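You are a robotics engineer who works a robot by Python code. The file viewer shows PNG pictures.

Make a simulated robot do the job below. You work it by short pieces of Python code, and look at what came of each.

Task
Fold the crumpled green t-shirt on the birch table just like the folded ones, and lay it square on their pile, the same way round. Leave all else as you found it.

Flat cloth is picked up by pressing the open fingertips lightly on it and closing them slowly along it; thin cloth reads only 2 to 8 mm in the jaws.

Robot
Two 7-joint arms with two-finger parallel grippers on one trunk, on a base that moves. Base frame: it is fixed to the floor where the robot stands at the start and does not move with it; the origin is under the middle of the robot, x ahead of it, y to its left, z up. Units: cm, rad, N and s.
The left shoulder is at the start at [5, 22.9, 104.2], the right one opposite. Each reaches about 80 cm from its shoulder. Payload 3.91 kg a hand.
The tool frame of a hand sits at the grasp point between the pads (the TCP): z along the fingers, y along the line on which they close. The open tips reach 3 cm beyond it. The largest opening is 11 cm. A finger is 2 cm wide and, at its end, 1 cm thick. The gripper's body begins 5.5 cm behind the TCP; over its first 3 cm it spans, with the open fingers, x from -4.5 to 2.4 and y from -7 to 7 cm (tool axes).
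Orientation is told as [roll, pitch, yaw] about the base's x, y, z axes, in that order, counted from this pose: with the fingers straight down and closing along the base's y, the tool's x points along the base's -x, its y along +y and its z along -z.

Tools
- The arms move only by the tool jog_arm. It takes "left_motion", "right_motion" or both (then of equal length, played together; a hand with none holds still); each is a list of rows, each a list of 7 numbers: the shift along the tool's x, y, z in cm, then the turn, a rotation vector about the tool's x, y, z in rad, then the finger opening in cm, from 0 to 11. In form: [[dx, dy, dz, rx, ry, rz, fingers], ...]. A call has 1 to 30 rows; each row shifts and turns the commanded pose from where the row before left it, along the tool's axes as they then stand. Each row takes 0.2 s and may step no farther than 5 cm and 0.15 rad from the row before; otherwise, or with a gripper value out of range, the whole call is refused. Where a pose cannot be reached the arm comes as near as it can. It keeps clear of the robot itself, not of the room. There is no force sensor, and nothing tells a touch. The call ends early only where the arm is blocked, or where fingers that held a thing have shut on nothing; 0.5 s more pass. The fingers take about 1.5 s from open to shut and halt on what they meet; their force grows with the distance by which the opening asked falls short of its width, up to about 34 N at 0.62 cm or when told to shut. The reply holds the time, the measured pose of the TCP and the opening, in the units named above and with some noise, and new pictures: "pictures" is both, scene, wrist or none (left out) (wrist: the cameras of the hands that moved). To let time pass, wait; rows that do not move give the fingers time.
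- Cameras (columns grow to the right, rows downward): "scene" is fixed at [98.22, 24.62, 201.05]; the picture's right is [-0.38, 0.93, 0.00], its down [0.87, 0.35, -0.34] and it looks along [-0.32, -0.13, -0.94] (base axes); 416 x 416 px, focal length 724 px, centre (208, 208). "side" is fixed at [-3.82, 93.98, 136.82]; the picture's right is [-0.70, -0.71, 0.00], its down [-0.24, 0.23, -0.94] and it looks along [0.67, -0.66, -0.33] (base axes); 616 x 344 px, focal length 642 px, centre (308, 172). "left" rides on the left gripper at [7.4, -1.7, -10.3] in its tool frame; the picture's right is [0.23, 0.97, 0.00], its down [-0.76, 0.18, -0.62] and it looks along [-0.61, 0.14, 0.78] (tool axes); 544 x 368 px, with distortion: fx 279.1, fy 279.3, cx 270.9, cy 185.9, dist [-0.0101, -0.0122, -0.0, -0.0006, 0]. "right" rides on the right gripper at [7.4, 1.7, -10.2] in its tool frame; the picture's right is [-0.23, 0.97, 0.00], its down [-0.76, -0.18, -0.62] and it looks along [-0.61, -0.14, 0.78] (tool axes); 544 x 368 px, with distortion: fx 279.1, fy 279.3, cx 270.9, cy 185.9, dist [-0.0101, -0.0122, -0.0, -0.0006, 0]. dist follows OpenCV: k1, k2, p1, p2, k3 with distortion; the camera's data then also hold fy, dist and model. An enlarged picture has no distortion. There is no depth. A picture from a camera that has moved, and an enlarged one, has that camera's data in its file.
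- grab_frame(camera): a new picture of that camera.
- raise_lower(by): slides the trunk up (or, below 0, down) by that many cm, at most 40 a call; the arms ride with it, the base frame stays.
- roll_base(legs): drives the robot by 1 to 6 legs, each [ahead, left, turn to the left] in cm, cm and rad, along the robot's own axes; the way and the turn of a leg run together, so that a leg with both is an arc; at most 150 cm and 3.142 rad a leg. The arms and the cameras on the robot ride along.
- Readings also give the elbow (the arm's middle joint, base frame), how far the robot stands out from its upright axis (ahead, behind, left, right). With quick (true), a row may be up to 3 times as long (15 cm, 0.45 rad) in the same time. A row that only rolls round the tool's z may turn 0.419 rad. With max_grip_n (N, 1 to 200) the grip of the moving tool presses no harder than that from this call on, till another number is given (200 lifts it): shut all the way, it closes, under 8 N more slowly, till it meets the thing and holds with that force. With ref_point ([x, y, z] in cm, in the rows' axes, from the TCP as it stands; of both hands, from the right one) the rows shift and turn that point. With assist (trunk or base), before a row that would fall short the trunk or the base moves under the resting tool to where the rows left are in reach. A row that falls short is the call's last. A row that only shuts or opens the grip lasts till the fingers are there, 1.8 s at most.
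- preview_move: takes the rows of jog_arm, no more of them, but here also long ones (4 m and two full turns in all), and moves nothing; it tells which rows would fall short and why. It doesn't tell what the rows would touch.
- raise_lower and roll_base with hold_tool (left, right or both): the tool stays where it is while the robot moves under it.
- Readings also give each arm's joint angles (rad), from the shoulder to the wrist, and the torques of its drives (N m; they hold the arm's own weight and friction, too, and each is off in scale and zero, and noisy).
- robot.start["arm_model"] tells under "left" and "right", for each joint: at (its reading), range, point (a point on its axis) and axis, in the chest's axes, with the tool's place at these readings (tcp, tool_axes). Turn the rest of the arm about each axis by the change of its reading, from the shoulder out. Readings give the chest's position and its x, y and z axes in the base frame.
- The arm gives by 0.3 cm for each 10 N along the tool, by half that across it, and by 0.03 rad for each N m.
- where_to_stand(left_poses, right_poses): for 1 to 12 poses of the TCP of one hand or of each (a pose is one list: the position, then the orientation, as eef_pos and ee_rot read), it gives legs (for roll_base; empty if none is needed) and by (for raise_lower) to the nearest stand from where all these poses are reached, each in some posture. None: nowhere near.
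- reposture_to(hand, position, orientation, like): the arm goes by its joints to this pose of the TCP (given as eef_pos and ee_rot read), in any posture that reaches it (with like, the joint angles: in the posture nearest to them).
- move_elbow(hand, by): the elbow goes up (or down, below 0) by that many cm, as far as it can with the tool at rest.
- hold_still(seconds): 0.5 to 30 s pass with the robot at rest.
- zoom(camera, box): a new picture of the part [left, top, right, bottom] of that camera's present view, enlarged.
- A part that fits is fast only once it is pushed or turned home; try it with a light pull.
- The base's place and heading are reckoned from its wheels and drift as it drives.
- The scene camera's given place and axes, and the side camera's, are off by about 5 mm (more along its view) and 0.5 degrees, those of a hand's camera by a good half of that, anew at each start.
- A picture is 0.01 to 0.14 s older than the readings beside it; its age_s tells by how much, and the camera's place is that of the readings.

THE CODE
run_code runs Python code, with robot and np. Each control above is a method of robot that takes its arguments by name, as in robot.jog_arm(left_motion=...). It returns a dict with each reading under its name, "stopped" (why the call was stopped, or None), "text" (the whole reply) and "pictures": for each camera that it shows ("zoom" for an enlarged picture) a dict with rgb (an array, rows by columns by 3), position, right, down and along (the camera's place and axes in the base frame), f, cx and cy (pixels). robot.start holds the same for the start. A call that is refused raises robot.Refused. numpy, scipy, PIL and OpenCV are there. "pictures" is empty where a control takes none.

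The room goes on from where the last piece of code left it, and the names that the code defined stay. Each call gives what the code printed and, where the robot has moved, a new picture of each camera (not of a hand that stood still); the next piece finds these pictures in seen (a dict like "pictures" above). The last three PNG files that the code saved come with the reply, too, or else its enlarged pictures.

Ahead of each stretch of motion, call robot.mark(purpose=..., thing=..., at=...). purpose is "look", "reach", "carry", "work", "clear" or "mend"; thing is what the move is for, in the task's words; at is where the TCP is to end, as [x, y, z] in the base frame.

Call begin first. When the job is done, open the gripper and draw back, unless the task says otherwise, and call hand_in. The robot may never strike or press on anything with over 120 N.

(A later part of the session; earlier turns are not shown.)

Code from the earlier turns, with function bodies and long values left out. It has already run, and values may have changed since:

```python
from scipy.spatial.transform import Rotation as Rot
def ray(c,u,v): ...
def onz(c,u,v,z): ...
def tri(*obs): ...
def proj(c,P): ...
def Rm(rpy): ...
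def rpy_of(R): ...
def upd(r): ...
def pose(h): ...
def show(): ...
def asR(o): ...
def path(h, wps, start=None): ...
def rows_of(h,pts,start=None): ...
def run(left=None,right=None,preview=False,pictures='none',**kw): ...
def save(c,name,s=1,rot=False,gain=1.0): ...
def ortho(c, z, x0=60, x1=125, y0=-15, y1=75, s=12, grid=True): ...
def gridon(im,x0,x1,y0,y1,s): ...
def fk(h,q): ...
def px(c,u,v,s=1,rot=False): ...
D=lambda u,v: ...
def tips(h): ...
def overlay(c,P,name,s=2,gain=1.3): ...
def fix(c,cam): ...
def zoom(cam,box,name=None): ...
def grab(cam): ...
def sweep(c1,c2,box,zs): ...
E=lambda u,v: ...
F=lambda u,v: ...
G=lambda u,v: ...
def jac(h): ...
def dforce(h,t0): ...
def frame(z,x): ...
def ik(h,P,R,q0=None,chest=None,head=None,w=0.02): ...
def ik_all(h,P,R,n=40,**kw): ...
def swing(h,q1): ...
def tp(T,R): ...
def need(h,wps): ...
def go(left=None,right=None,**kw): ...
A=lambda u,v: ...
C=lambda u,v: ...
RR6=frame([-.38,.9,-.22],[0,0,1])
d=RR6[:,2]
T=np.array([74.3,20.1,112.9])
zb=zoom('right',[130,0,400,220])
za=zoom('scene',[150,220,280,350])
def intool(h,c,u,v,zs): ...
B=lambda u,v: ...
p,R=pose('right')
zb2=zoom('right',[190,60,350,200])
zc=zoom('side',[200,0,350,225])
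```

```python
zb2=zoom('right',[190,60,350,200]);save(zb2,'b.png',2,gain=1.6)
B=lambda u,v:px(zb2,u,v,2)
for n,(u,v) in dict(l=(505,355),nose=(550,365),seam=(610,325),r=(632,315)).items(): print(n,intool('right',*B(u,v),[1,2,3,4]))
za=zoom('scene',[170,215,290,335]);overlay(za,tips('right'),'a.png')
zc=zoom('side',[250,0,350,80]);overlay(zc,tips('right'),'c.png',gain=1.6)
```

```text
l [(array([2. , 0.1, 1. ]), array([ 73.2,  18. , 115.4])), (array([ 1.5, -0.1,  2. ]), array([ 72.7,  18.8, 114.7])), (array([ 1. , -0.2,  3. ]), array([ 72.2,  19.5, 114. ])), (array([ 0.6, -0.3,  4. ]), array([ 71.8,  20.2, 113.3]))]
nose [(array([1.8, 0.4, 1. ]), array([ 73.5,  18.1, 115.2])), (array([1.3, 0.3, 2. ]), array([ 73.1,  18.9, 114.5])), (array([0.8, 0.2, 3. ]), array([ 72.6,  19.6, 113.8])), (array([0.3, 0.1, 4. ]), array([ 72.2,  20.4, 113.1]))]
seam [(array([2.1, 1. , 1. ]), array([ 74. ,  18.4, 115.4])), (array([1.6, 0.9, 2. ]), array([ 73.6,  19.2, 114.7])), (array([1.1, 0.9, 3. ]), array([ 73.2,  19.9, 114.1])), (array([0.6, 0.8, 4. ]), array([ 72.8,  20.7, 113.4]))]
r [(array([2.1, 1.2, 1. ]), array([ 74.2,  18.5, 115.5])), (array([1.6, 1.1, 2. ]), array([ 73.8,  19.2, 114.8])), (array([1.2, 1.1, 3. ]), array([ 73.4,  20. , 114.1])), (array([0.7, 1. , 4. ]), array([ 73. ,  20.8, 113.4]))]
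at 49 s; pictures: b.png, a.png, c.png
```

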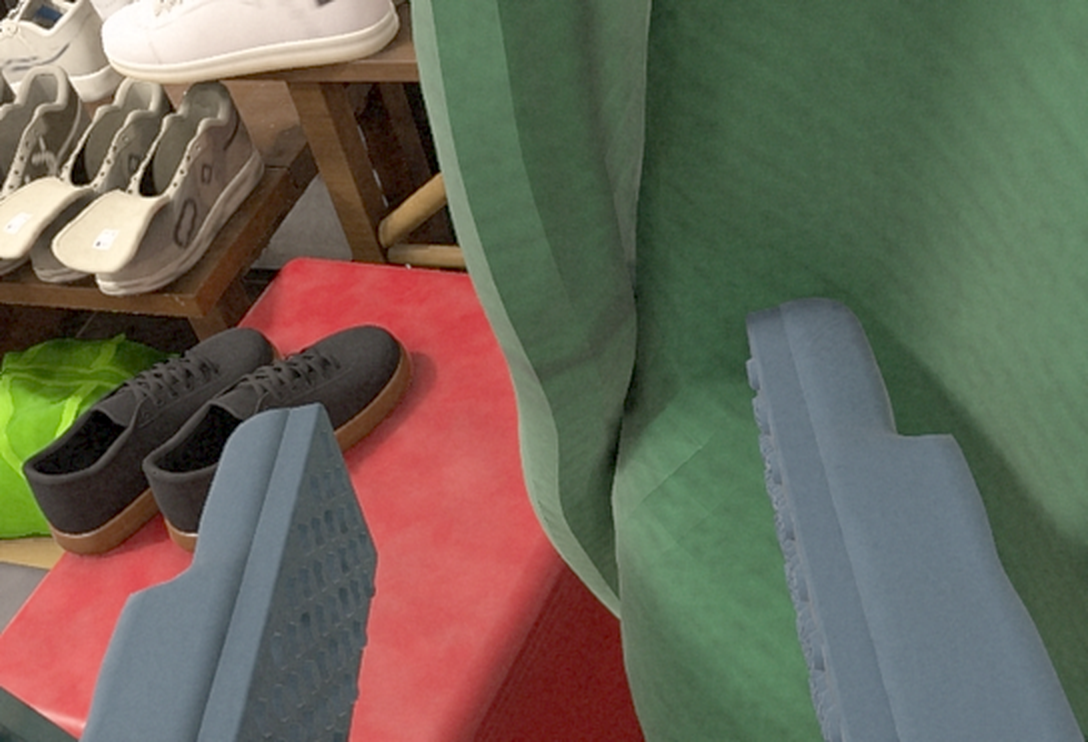

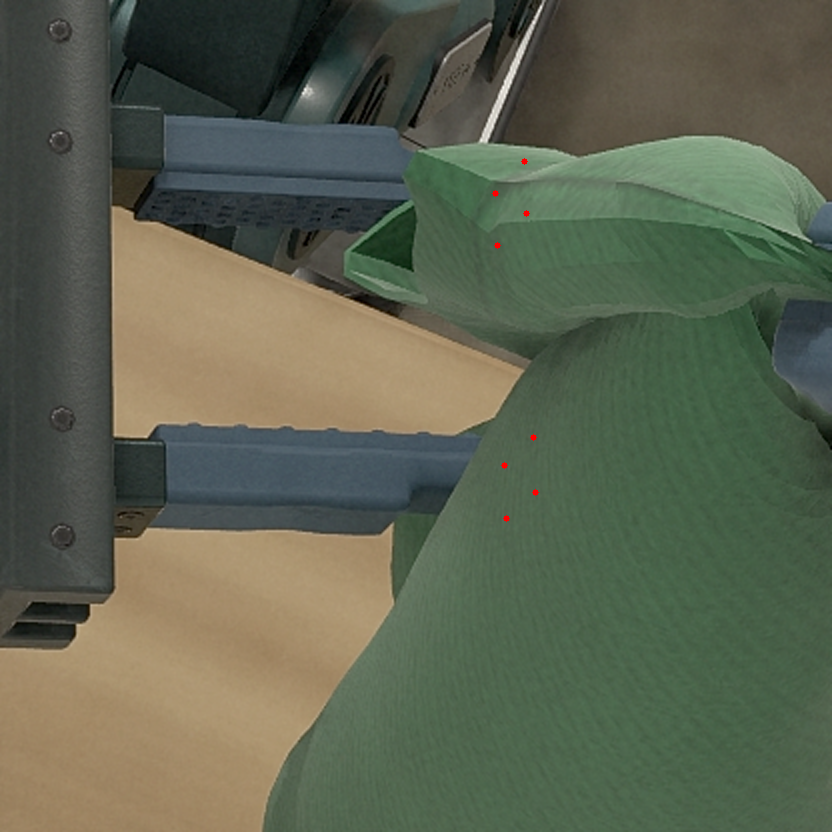

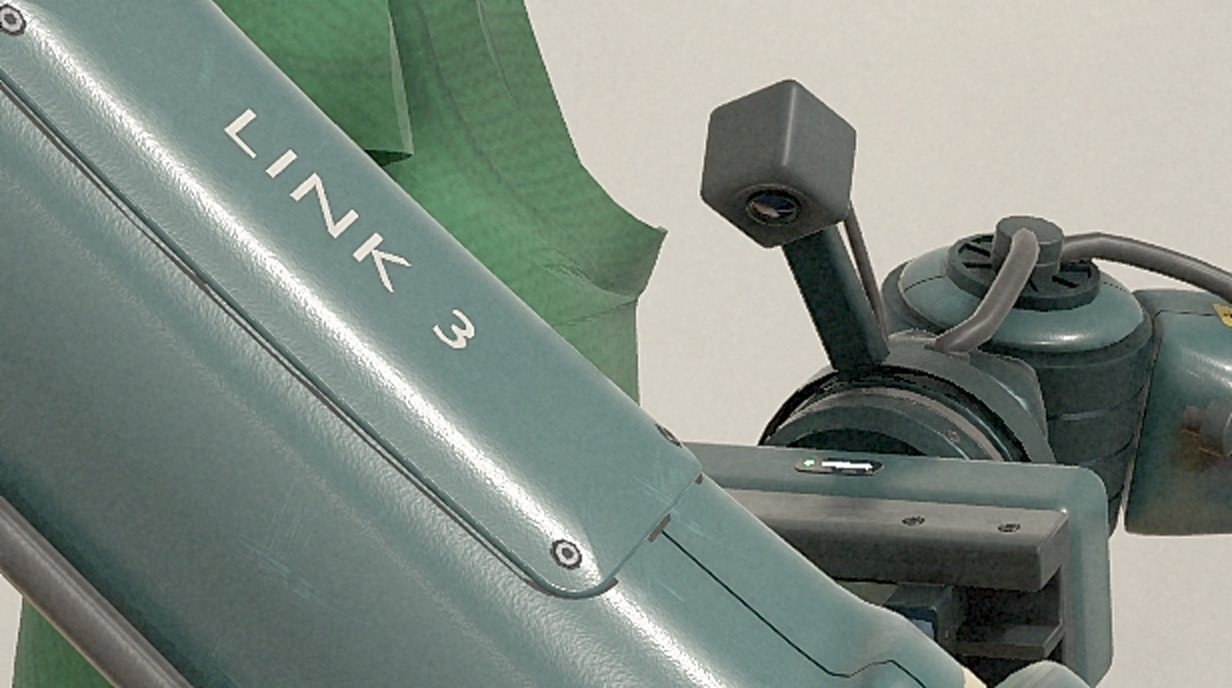

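```python
p,R=pose('right')
robot.mark(purpose='reach',thing='left shoulder of the green t-shirt',at=list(p+[0,0,6.5]))
go(right=[(p+np.array([0,0,6.5])+R@np.array([0,0.3,0.3]),RR6,4.2,6)]);show()
zb2=zoom('right',[160,20,380,220]);save(zb2,'b.png',2,gain=1.6)
za=zoom('scene',[170,215,290,335]);overlay(za,tips('right'),'a.png')
zc=zoom('side',[250,0,350,80]);overlay(zc,tips('right'),'c.png',gain=1.6)
```

```text
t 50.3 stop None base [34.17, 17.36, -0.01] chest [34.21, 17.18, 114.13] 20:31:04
left [77.76, 26.35, 139.95] [0.0, -0.86, -1.508] gap 0.3 q [2.489, 0.565, -1.803, 1.14, -0.347, 1.485, 2.457] el [56.39, 54.88, 135.5]
right [73.76, 17.07, 120.02] [-0.019, 1.351, -1.19] gap 4.18 q [1.763, 0.684, -1.515, 1.686, -0.192, 1.026, -1.236] el [63.73, -24.0, 119.1]
at 51 s; pictures: scene, right, side, b.png, a.png, c.png
```

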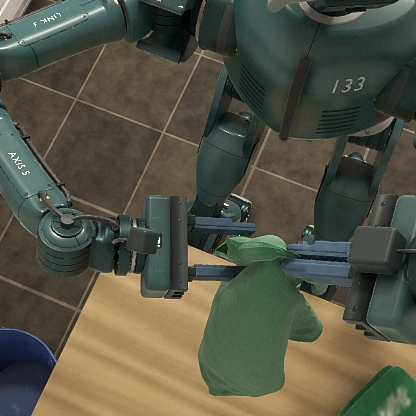

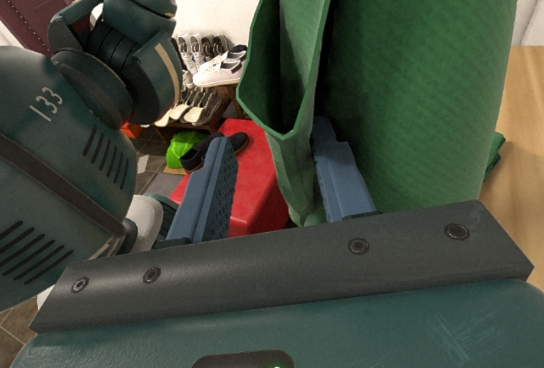

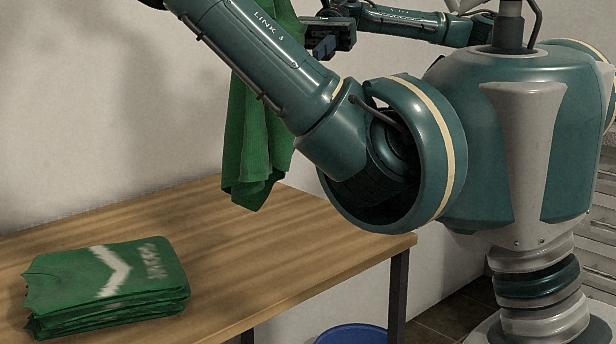

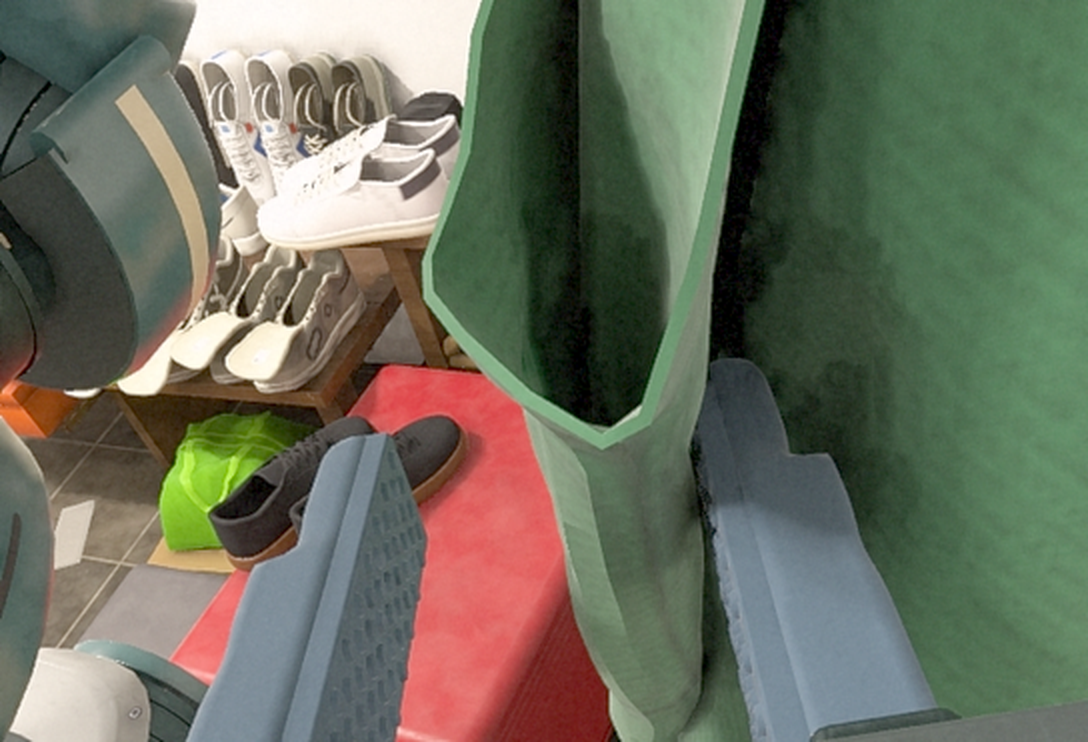

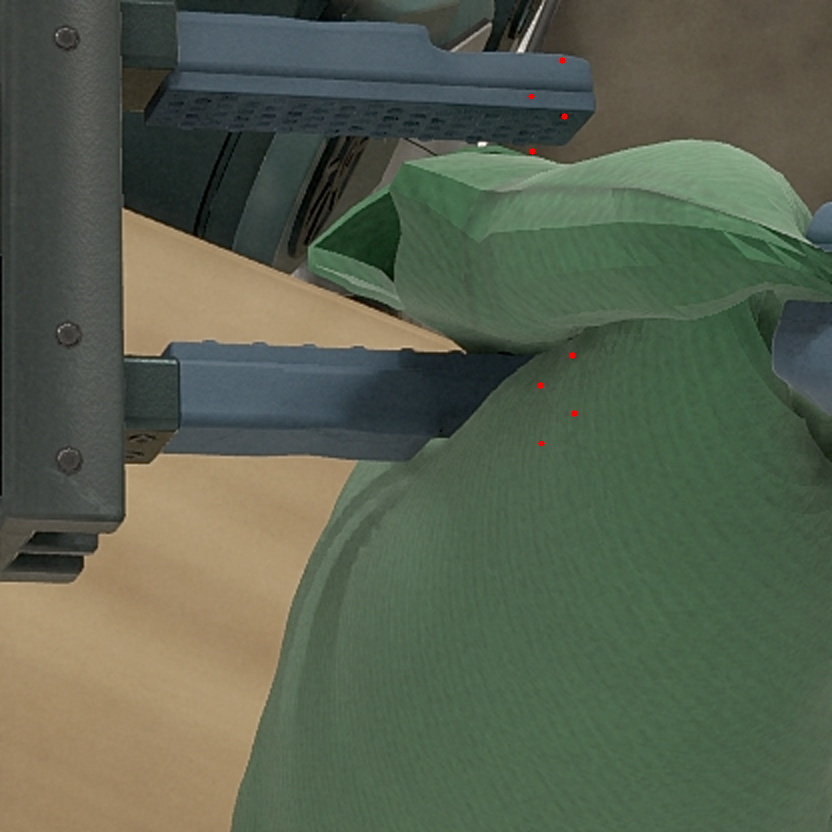

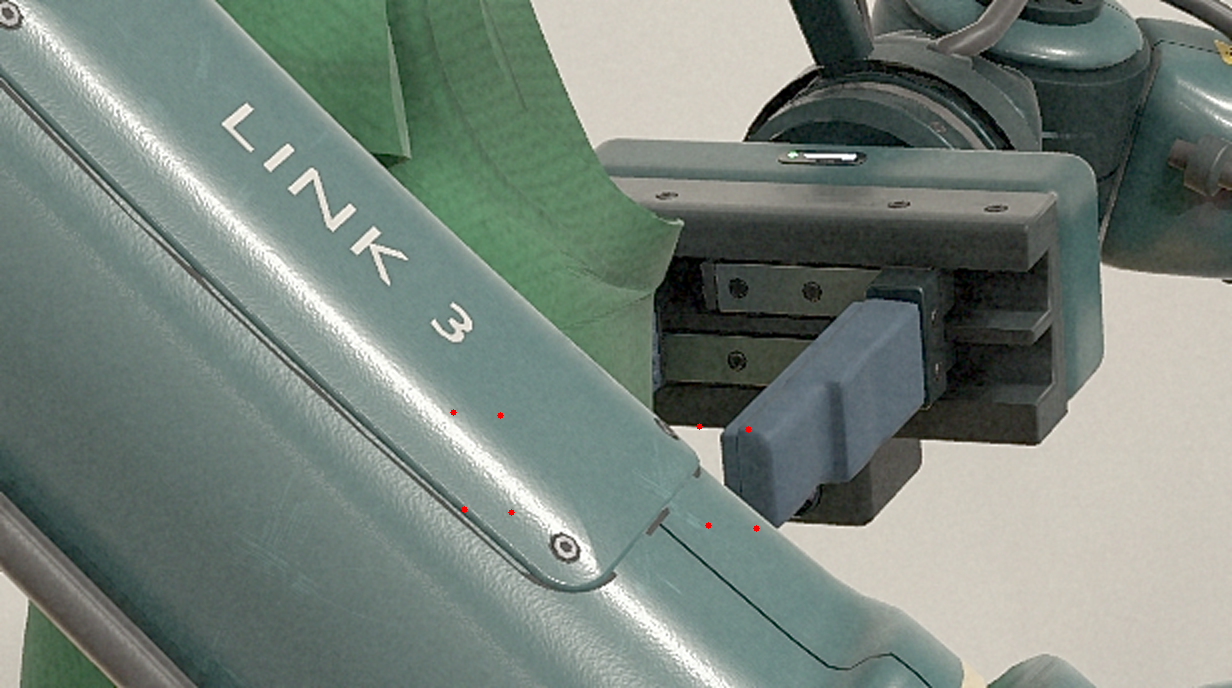

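```python
p,R=pose('right');hd=R[:,2]*[1,1,0];hd/=np.linalg.norm(hd)
p1=p+R[:,1]*1.0+hd*0.4
go(right=[(p1,RR6,1.8,3),(p1+np.array([0,0,-5.8])+hd*1.2-R[:,1]*0.5,RR6,1.8,9)]);show()
zb2=zoom('right',[160,20,380,220]);save(zb2,'b.png',2,gain=1.6)
za=zoom('scene',[170,215,290,335]);overlay(za,tips('right'),'a.png')
```

```text
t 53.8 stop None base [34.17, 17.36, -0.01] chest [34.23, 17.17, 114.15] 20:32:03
left [77.79, 26.33, 139.92] [0.0, -0.86, -1.508] gap 0.3 q [2.487, 0.565, -1.803, 1.141, -0.349, 1.484, 2.457] el [56.39, 54.88, 135.5]
right [73.61, 18.66, 114.24] [-0.023, 1.353, -1.192] gap 1.82 q [1.66, 0.665, -1.555, 1.728, -0.234, 0.949, -1.332] el [64.41, -23.49, 116.49]
at 54 s; pictures: scene, right, side, b.png, a.png
```

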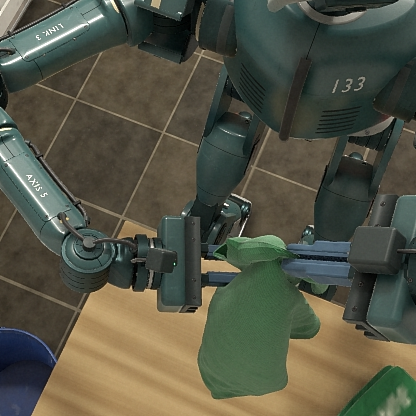

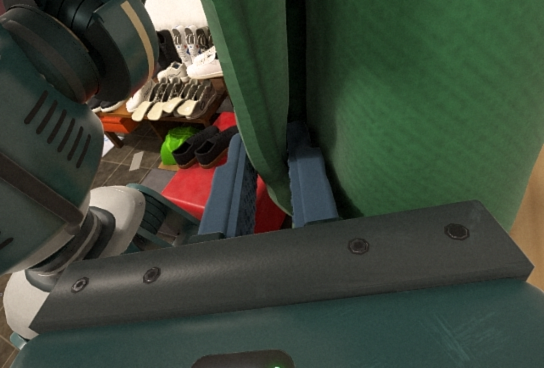

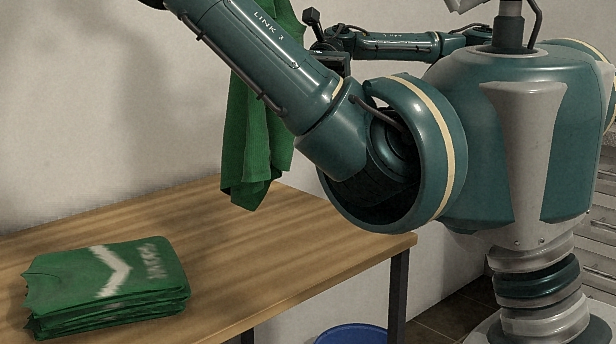

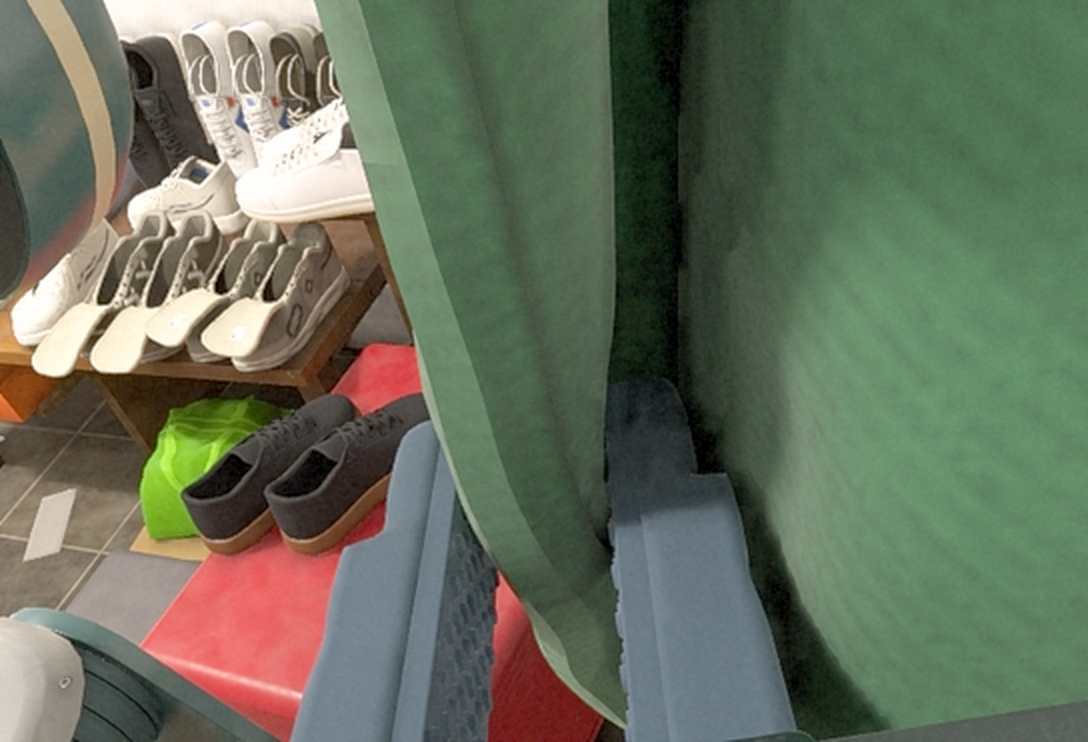

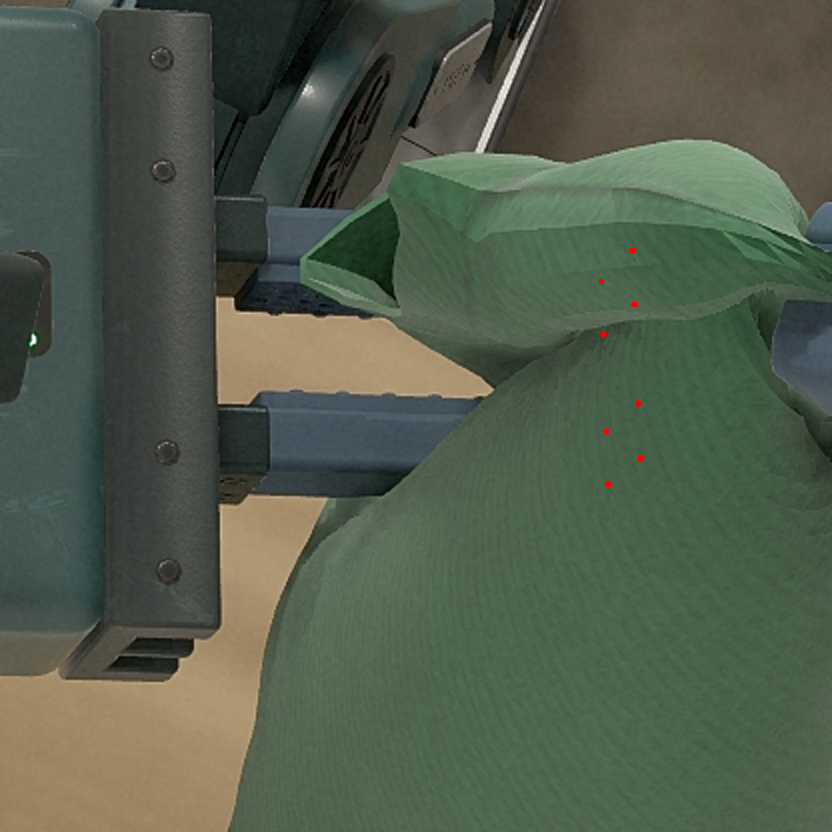

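```python
p,R=pose('right')
go(right=[(p+np.array([0,0,-0.4]),RR6,0,4),(None,None,0,1)]);show()
def tip(h):
    p,R=pose(h);return p+3*R[:,2]
print(tip('left'),tip('right'),np.linalg.norm(tip('left')-tip('right')))
RLa=frame([0.2,-.45,-.87],[0,1,0]);RRa=frame([0.0,.75,-.66],[0,0,1])
RLb=frame([0.45,-.2,-.87],[0,1,0]);RRb=frame([0.45,.2,-.87],[0,1,0])
wl=[(tp([80,26,133],RLa),RLa,0,7),(tp([84,28.7,128],RLb),RLb,0,7)]
wr=[(tp([77,8,118],RRa),RRa,0,7),(tp([84,3.3,128],RRb),RRb,0,7)]
r=go(left=wl,right=wr,preview=True)
print(ik('left',wl[-1][0],RLb),ik('right',wr[-1][0],RRb))
```

```text
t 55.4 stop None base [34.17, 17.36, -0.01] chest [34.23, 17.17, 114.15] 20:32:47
left [77.79, 26.33, 139.92] [-0.002, -0.86, -1.508] gap 0.3 q [2.487, 0.565, -1.803, 1.141, -0.349, 1.485, 2.457] el [56.39, 54.88, 135.5]
right [73.66, 18.63, 113.83] [0.016, 1.342, -1.155] gap 0.3 q [1.656, 0.665, -1.559, 1.73, -0.246, 0.948, -1.337] el [64.4, -23.49, 116.39]
[ 77.92668692  24.06058154 137.96269151] [ 72.52388197  21.32191163 113.14967094] 25.541664076639535
every row is in reach
(array([ 2.63,  0.51, -2.03,  1.45, -0.92,  1.36,  2.36]), 0.0, 0.0, array([ 54.,  54., 138.])) (array([ 2.55,  0.57, -1.91,  1.45, -1.01,  1.43, -0.79]), 0.0, 0.0, array([ 55., -21., 136.]))
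at 55 s; pictures: scene, right, side
```

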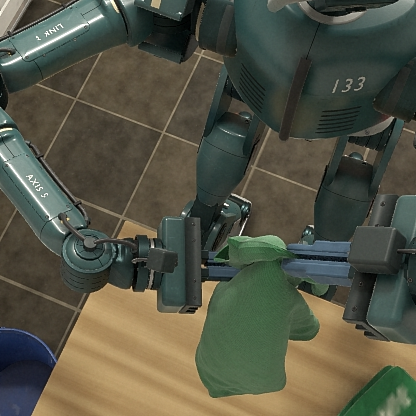

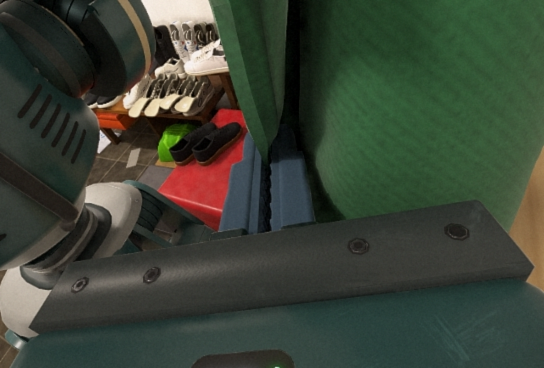

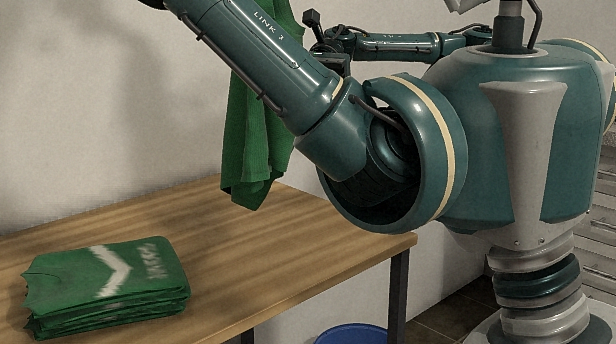

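```python
robot.mark(purpose='work',thing='green t-shirt: spread it by both shoulders',at=list(wr[-1][0]))
go(left=wl,right=wr);show()
print(tip('left'),tip('right'))
za=zoom('scene',[40,216,340,416]);save(za,'a.png',2.4,gain=1.2)
zb=zoom('side',[170,0,440,260]);save(zb,'b.png',2,gain=1.5)
```

```text
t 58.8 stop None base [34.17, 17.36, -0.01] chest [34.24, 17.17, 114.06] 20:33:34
left [82.7, 29.37, 130.7] [0.488, -0.173, -1.663] gap 0.3 q [2.637, 0.506, -2.046, 1.442, -0.911, 1.356, 2.349] el [53.78, 53.4, 138.1]
right [82.69, 2.69, 130.49] [0.482, 0.18, -1.483] gap 0.3 q [2.531, 0.579, -1.887, 1.445, -1.028, 1.443, -0.773] el [54.91, -21.31, 135.8]
[ 84.05860828  28.78629421 128.08973735] [ 84.033572     3.28600276 127.87473806]
at 59 s; pictures: scene, right, left, side, a.png, b.png
```

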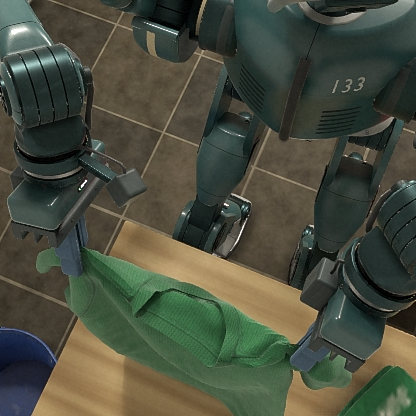

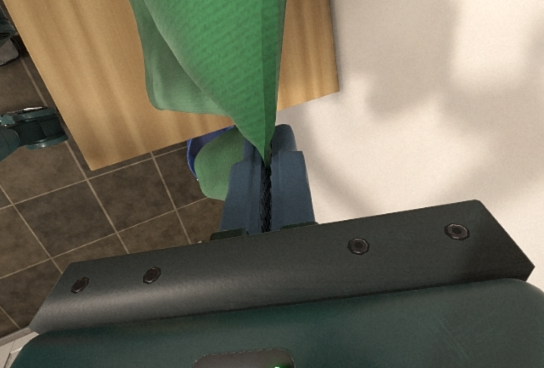

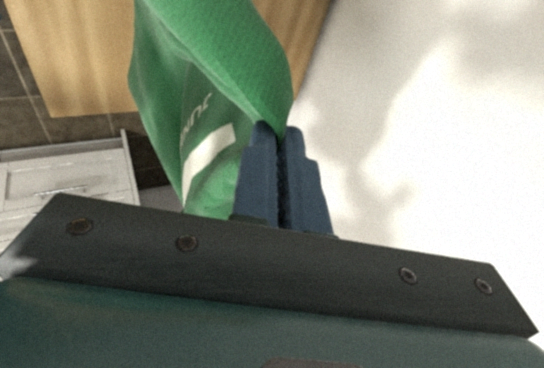

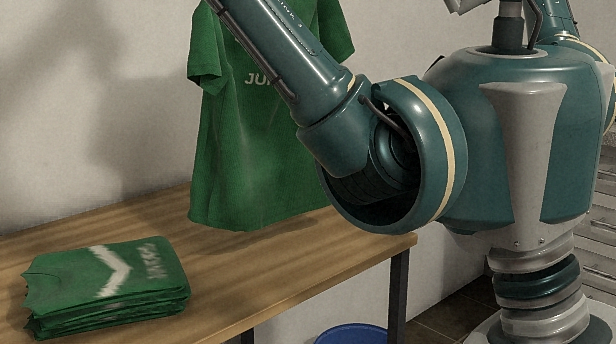

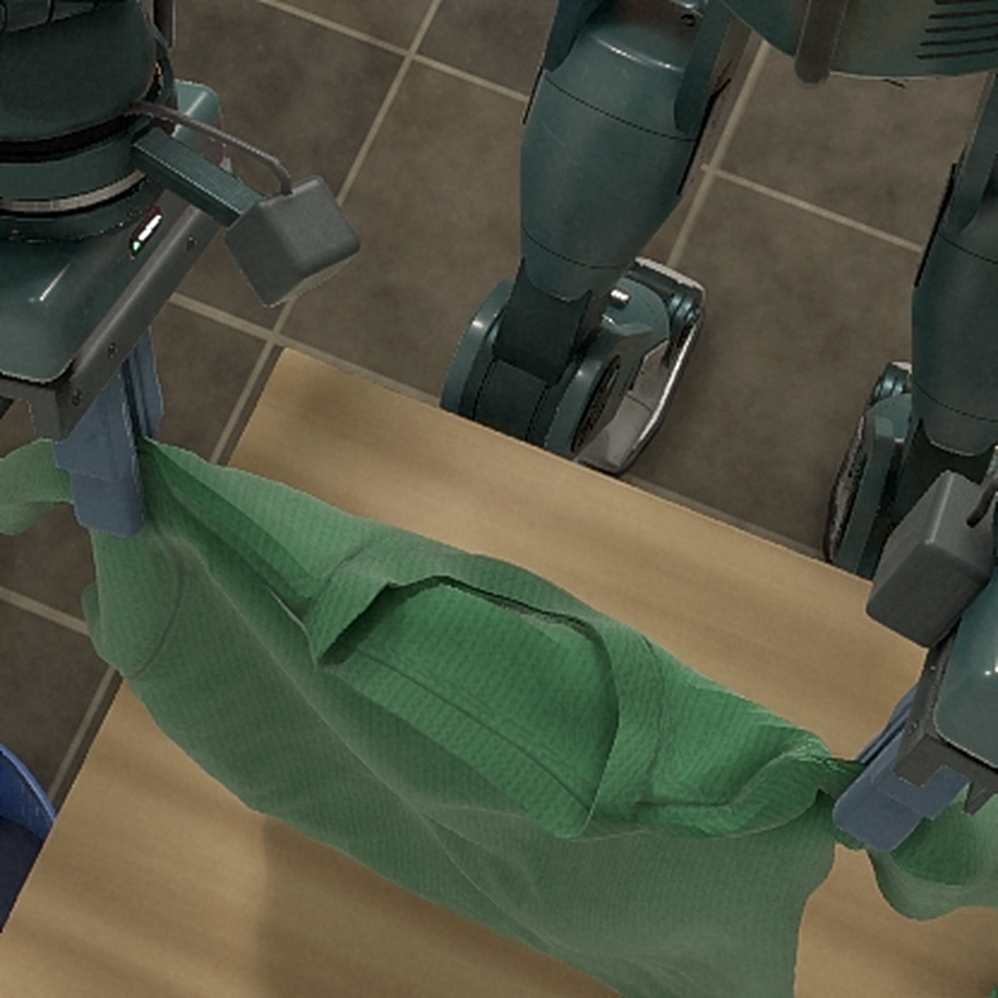

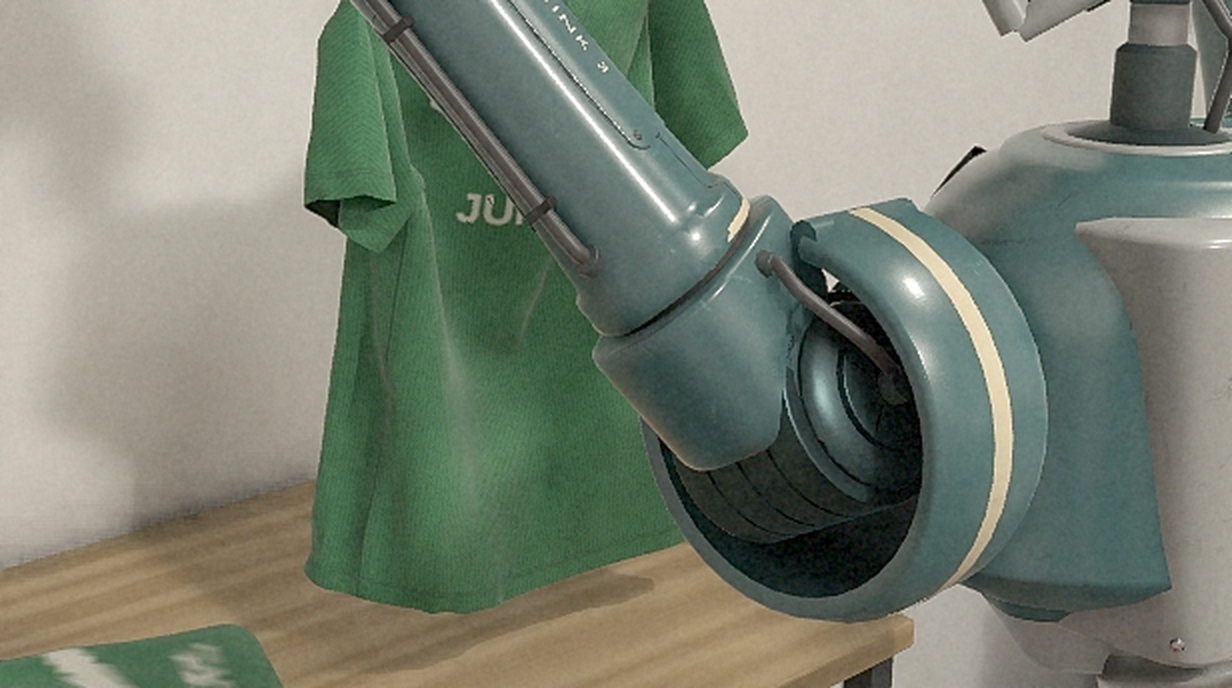

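```python
def lay_R(t,h,roll=0.1):
    s=-1 if h=='left' else 1
    return frame([np.sin(t),s*roll,-np.cos(t)],[0,1,0])
for ch in ([41,17,114],[43,17,114]):
  print(ch)
  for h,y in(('left',30),('right',3)):
    q=None
    for x,z,t in((115,126.5,1.05),(110,118,.9),(95,105,.6),(80,91,.25),(70,83.5,0.05)):
        R=lay_R(t,h);o=ik(h,tp([x,y,z],R),R,q,chest=ch);q=o[0];print(h,x,o)
```

```text
[41, 17, 114]
left 115 (array([ 2.3 ,  0.26, -2.23,  0.99, -1.34,  0.73,  2.29]), 0.0, 0.0, array([ 70.,  46., 133.]))
left 110 (array([ 2.36,  0.36, -2.32,  1.33, -1.4 ,  0.71,  2.5 ]), 0.0, 0.0, array([ 68.,  49., 134.]))
left 95 (array([ 2.49,  0.48, -2.43,  1.92, -1.47,  0.73,  2.84]), 0.0, 0.0, array([ 65.,  53., 135.]))
left 80 (array([ 2.37,  0.48, -2.54,  2.23, -1.45,  0.65,  2.97]), 0.3, 0.06, array([ 67.,  53., 133.]))
left 70 (array([ 2.12,  0.53, -2.54,  2.32, -1.48,  0.65,  2.97]), 0.9, 0.15, array([ 70.,  54., 127.]))
right 115 (array([ 2.22,  0.3 , -2.05,  0.97, -1.47,  0.8 , -0.88]), 0.0, 0.0, array([ 70., -14., 132.]))
right 110 (array([ 2.26,  0.42, -2.13,  1.32, -1.53,  0.81, -0.66]), 0.0, 0.0, array([ 69., -17., 132.]))
right 95 (array([ 2.34,  0.6 , -2.24,  1.91, -1.58,  0.89, -0.33]), 0.0, 0.0, array([ 65., -22., 132.]))
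right 80 (array([ 2.21,  0.64, -2.35,  2.26, -1.66,  0.86, -0.06]), 0.0, 0.0, array([ 67., -24., 128.]))
right 70 (array([ 2.01,  0.62, -2.41,  2.41, -1.84,  0.84,  0.17]), 0.0, 0.0, array([ 70., -23., 124.]))
[43, 17, 114]
left 115 (array([ 2.36,  0.31, -2.24,  1.12, -1.4 ,  0.73,  2.38]), 0.0, 0.0, array([ 70.,  48., 134.]))
left 110 (array([ 2.41,  0.39, -2.32,  1.44, -1.45,  0.72,  2.57]), 0.0, 0.0, array([ 69.,  50., 135.]))
left 95 (array([ 2.52,  0.51, -2.42,  2.  , -1.51,  0.75,  2.9 ]), 0.0, 0.0, array([ 66.,  54., 136.]))
left 80 (array([ 2.39,  0.5 , -2.54,  2.28, -1.44,  0.65,  2.97]), 0.5, 0.09, array([ 69.,  53., 133.]))
left 70 (array([ 2.12,  0.56, -2.54,  2.36, -1.49,  0.65,  2.97]), 1.1, 0.19, array([ 72.,  55., 127.]))
right 115 (array([ 2.27,  0.35, -2.06,  1.1 , -1.53,  0.81, -0.78]), 0.0, 0.0, array([ 71., -15., 132.]))
right 110 (array([ 2.29,  0.46, -2.13,  1.42, -1.58,  0.83, -0.59]), 0.0, 0.0, array([ 70., -18., 132.]))
right 95 (array([ 2.36,  0.63, -2.23,  1.99, -1.61,  0.91, -0.27]), 0.0, 0.0, array([ 67., -23., 132.]))
right 80 (array([ 2.21,  0.66, -2.34,  2.33, -1.7 ,  0.89,  0.01]), 0.0, 0.0, array([ 69., -24., 128.]))
right 70 (array([ 1.98,  0.63, -2.4 ,  2.47, -1.91,  0.88,  0.25]), 0.0, 0.0, array([ 72., -23., 123.]))
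at 59 s; pictures: none, as the robot has not moved
```

```python
def lay_R(t,h,roll=0.1,tw=0.2):
    s=-1 if h=='left' else 1
    return Rot.from_euler('y',-t).as_matrix()@Rot.from_euler('z',s*tw).as_matrix()@frame([0,s*roll,-1],[0,1,0])
for ch in ([34.2,17,114],[38,17,114]):
  print(ch)
  for h,y in(('left',30),('right',3)):
    q=None
    for x,z,t in((113,126,1.2),(108,118,1.0),(95,105,.6),(80,91,.25),(70,83.5,0.05)):
        R=lay_R(t,h);o=ik(h,tp([x,y,z],R),R,q,chest=ch);q=o[0];print(h,x,o)
```

```text
[34.2, 17, 114]
left 113 (array([ 2.19,  0.19, -2.26,  0.81, -1.39,  0.57,  2.08]), 0.0, 0.0, array([ 65.,  44., 131.]))
left 108 (array([ 2.26,  0.28, -2.33,  1.14, -1.4 ,  0.62,  2.24]), 0.0, 0.0, array([ 64.,  47., 132.]))
left 95 (array([ 2.34,  0.41, -2.4 ,  1.61, -1.3 ,  0.74,  2.38]), 0.0, 0.0, array([ 61.,  51., 133.]))
left 80 (array([ 2.28,  0.44, -2.52,  2.  , -1.34,  0.67,  2.61]), 0.0, 0.0, array([ 62.,  52., 131.]))
left 70 (array([ 2.12,  0.45, -2.54,  2.17, -1.5 ,  0.64,  2.83]), 0.0, 0.0, array([ 65.,  52., 127.]))
right 113 (array([ 2.12,  0.21, -2.09,  0.78, -1.51,  0.63, -1.1 ]), 0.0, 0.0, array([ 66., -11., 129.]))
right 108 (array([ 2.18,  0.33, -2.16,  1.12, -1.53,  0.71, -0.92]), 0.0, 0.0, array([ 64., -15., 130.]))
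right 95 (array([ 2.24,  0.48, -2.24,  1.59, -1.43,  0.86, -0.76]), 0.0, 0.0, array([ 62., -19., 130.]))
right 80 (array([ 2.16,  0.56, -2.36,  1.98, -1.45,  0.82, -0.53]), 0.0, 0.0, array([ 62., -21., 128.]))
right 70 (array([ 2.04,  0.55, -2.44,  2.16, -1.55,  0.76, -0.35]), 0.0, 0.0, array([ 64., -21., 125.]))
[38, 17, 114]
left 113 (array([ 2.3 ,  0.29, -2.27,  1.1 , -1.59,  0.58,  2.34]), 0.0, 0.0, array([ 67.,  47., 133.]))
left 108 (array([ 2.34,  0.37, -2.31,  1.36, -1.57,  0.66,  2.42]), 0.0, 0.0, array([ 65.,  49., 134.]))
left 95 (array([ 2.38,  0.49, -2.36,  1.78, -1.43,  0.79,  2.52]), 0.0, 0.0, array([ 64.,  53., 133.]))
left 80 (array([ 2.28,  0.51, -2.46,  2.14, -1.49,  0.73,  2.78]), 0.0, 0.0, array([ 65.,  54., 131.]))
left 70 (array([ 1.91,  0.67, -2.29,  2.3 , -1.74,  0.92,  2.97]), 0.0, 0.0, array([ 68.,  58., 121.]))
right 113 (array([ 2.21,  0.33, -2.09,  1.08, -1.71,  0.66, -0.86]), 0.0, 0.0, array([ 67., -15., 131.]))
right 108 (array([ 2.24,  0.43, -2.13,  1.34, -1.68,  0.76, -0.76]), 0.0, 0.0, array([ 66., -17., 131.]))
right 95 (array([ 2.27,  0.57, -2.19,  1.76, -1.53,  0.91, -0.64]), 0.0, 0.0, array([ 64., -21., 130.]))
right 80 (array([ 2.16,  0.63, -2.31,  2.13, -1.57,  0.88, -0.39]), 0.0, 0.0, array([ 65., -23., 127.]))
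right 70 (array([ 2.  ,  0.62, -2.39,  2.29, -1.7 ,  0.83, -0.2 ]), 0.0, 0.0, array([ 67., -23., 124.]))
at 59 s; pictures: none, as the robot has not moved
```

```python
def laypath(h,y,seq): 
    return [(tp([x,y,z],lay_R(t,h)),lay_R(t,h),0,n) for x,z,t,n in seq]
seq=[(100,128,.9,7),(111,127.5,1.15,6),(114,126.5,1.2,4),(112.5,123.5,1.15,3),(107,118,1.0,4),(95,106,.7,7)]
wl=laypath('left',29.5,seq);wr=laypath('right',2.7,seq)
go(left=wl,right=wr,preview=True)
robot.mark(purpose='work',thing='green t-shirt: lay it flat, face down',at=[69.5,2.7,86.3])
go(left=wl,right=wr);show()
zb=zoom('side',[80,60,400,300]);save(zb,'b.png',2,gain=1.5)
```

```text
every row is in reach
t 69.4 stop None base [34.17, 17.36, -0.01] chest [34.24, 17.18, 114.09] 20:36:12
left [93.14, 29.74, 108.32] [0.689, 0.047, -1.787] gap 0.3 q [2.213, 0.527, -2.166, 1.689, -1.656, 0.874, 2.566] el [62.3, 53.99, 129.8]
right [93.13, 2.48, 108.36] [0.691, -0.053, -1.352] gap 0.3 q [2.229, 0.553, -2.194, 1.691, -1.637, 0.845, -0.627] el [61.23, -20.79, 129.79]
at 69 s; pictures: scene, right, left, side, b.png
```

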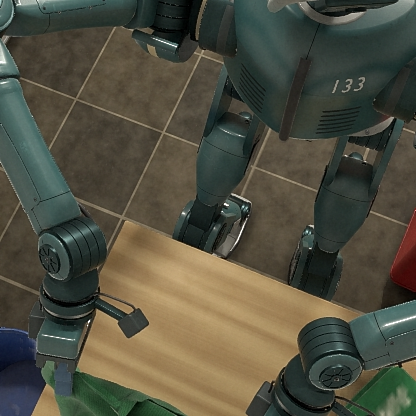

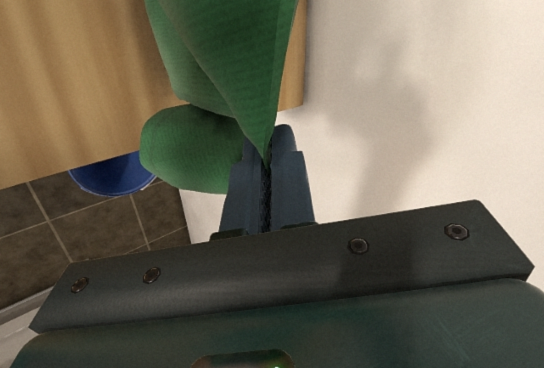

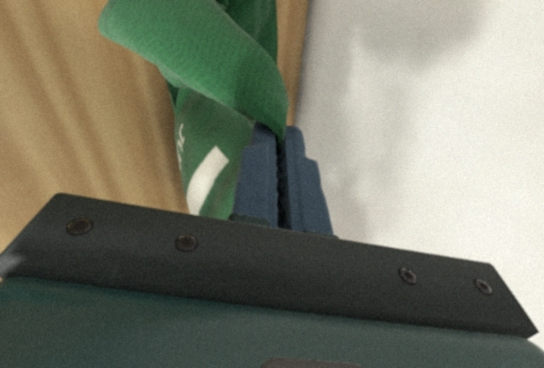

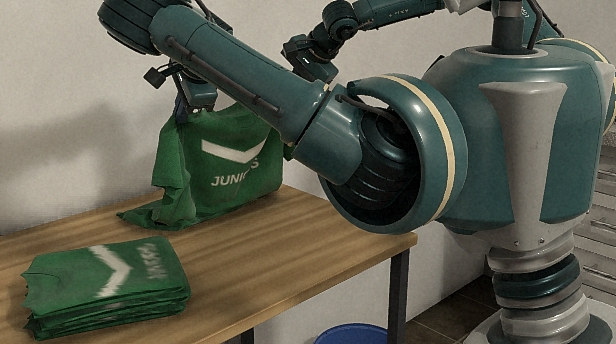

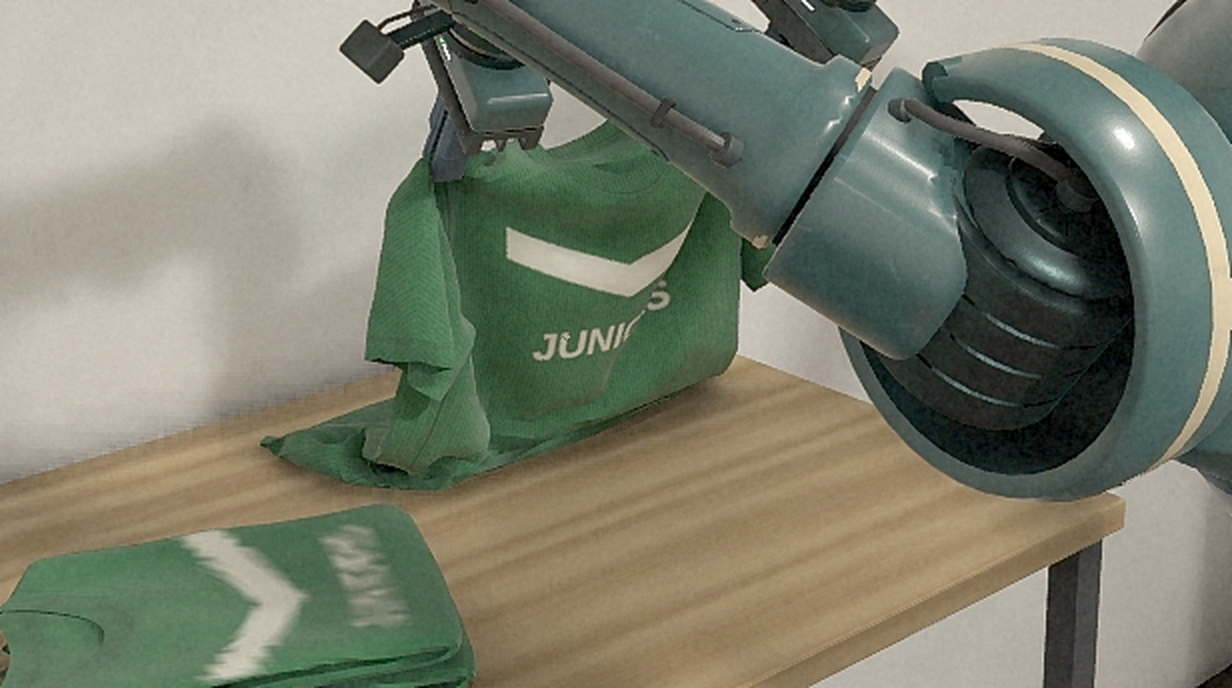

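```python
print(onz(*px(zb,265,442,2),82.3).round(1),onz(*px(zb,430,488,2),82.3).round(1),onz(*px(zb,735,370,2),82.3).round(1))
seq=[(84,101,.5,6),(76,95,.3,5)]
go(left=laypath('left',29.6,seq),right=laypath('right',2.5,seq));show()
zb=zoom('side',[100,110,420,300]);save(zb,'b.png',2,gain=1.5)
za=zoom('scene',[20,216,340,416]);save(za,'a.png',2.4,gain=1.2)
```

```text
[113.9  34.1  82.3] [98.3 30.  82.3] [100.4  -1.   82.3]
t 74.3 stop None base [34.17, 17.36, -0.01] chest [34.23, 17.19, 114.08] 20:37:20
left [75.1, 29.86, 97.85] [0.292, -0.039, -1.785] gap 0.3 q [2.222, 0.649, -2.231, 2.183, -1.545, 0.963, 2.805] el [60.71, 57.4, 128.7]
right [75.07, 2.17, 97.94] [0.291, 0.04, -1.351] gap 0.3 q [2.203, 0.733, -2.215, 2.19, -1.557, 0.995, -0.415] el [59.11, -25.51, 127.41]
at 75 s; pictures: scene, right, left, side, b.png, a.png
```

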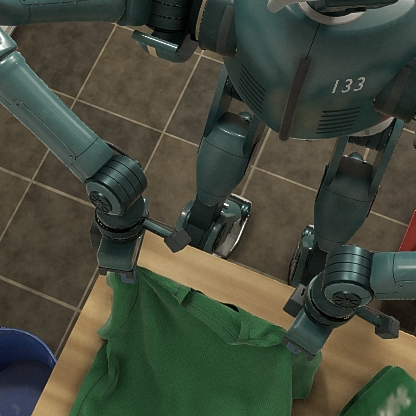

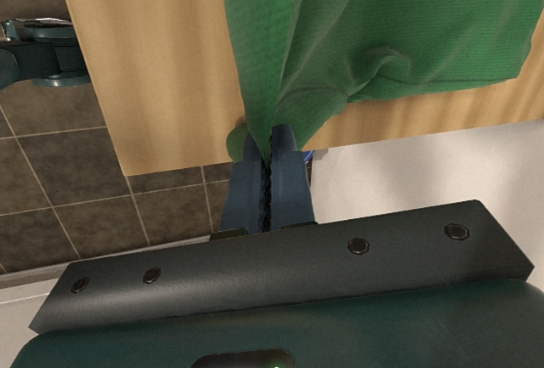

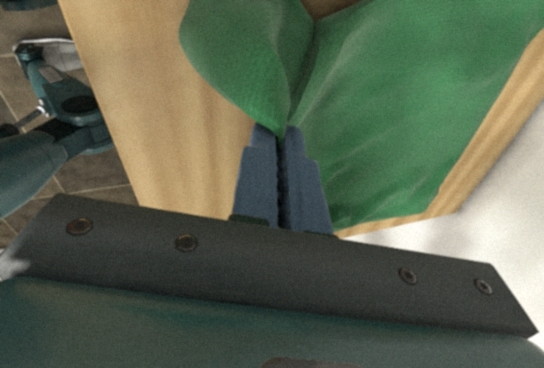

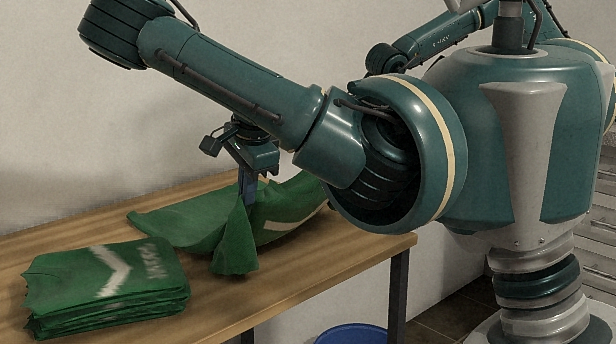

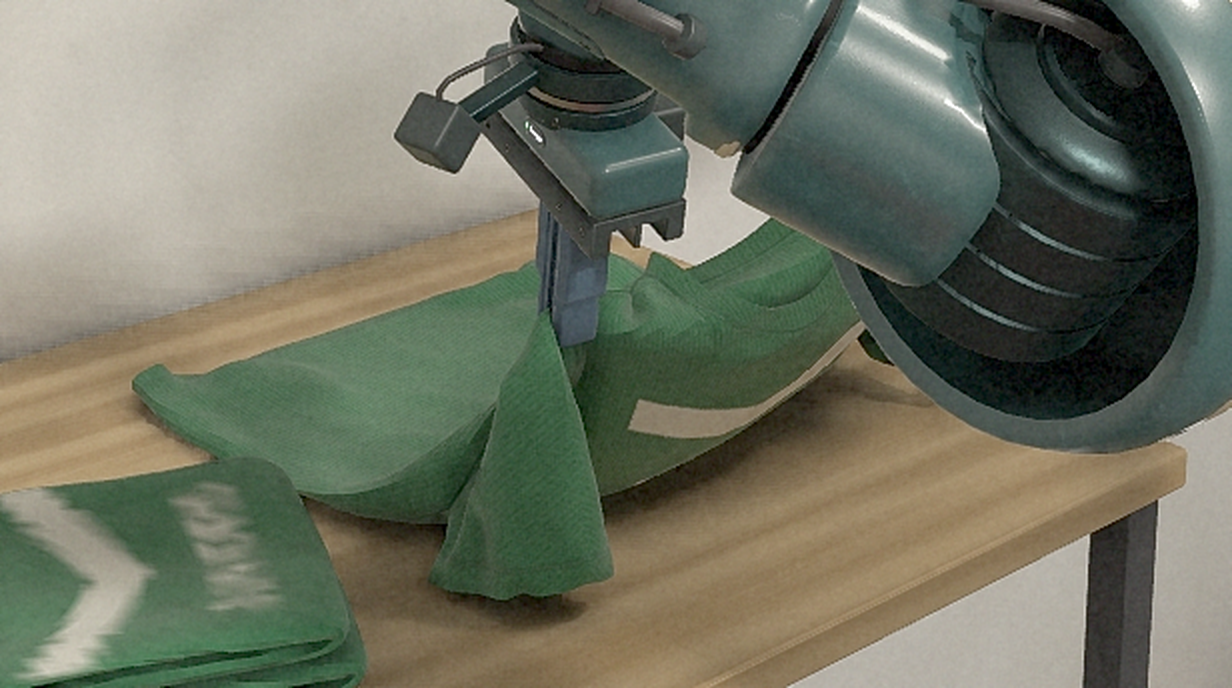

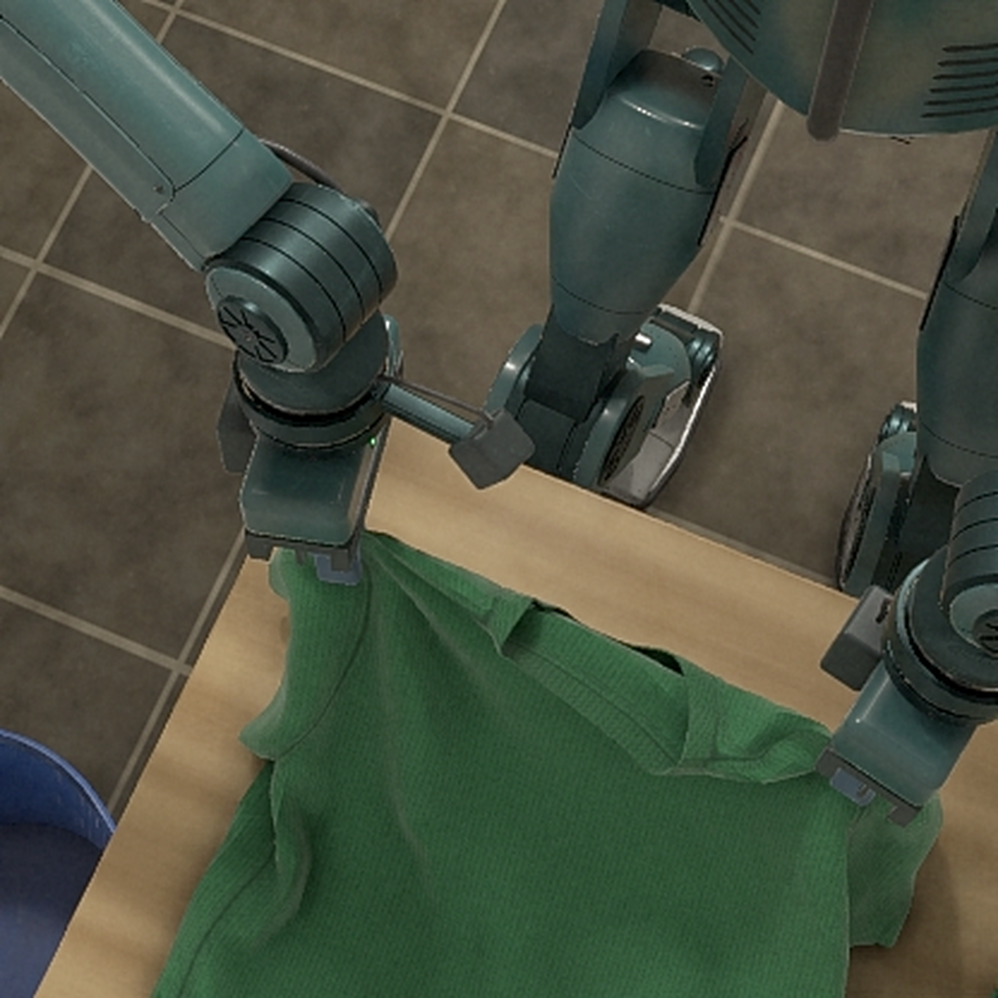

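```python
def lp(h,y,seq): 
    return [(tp([x,y,z],lay_R(t,h,ro,tw)),lay_R(t,h,ro,tw),0,n) for x,z,t,ro,tw,n in seq]
seq=[(73,91.5,.45,-.1,.2,4),(70.8,87,.6,-.2,.2,4),(69.6,83.6,.7,-.1,.2,5)]
wl=lp('left',29.7,seq);wr=lp('right',2.4,seq)
r=go(left=wl,right=wr,preview=True)
print(ik('left',wl[-1][0],wl[-1][1]),ik('right',wr[-1][0],wr[-1][1]))
```

```text
left hand would fall short: row 8, 13 (row 8: joint 6, 7 at its end (1 is at the shoulder); short by 0.6 cm and 0.017 rad; another posture of the arm reaches the last pose; with assist the robot looks for a place from which the rows are in reach)
(array([ 0.92,  0.66, -1.55,  2.44, -2.83,  1.87,  2.97]), 0.5, 0.09, array([60., 57., 99.])) (array([ 1.65,  0.47, -2.33,  2.47, -2.68,  1.6 ,  0.51]), 0.0, 0.0, array([ 67., -19., 115.]))
at 75 s; pictures: scene, side
```

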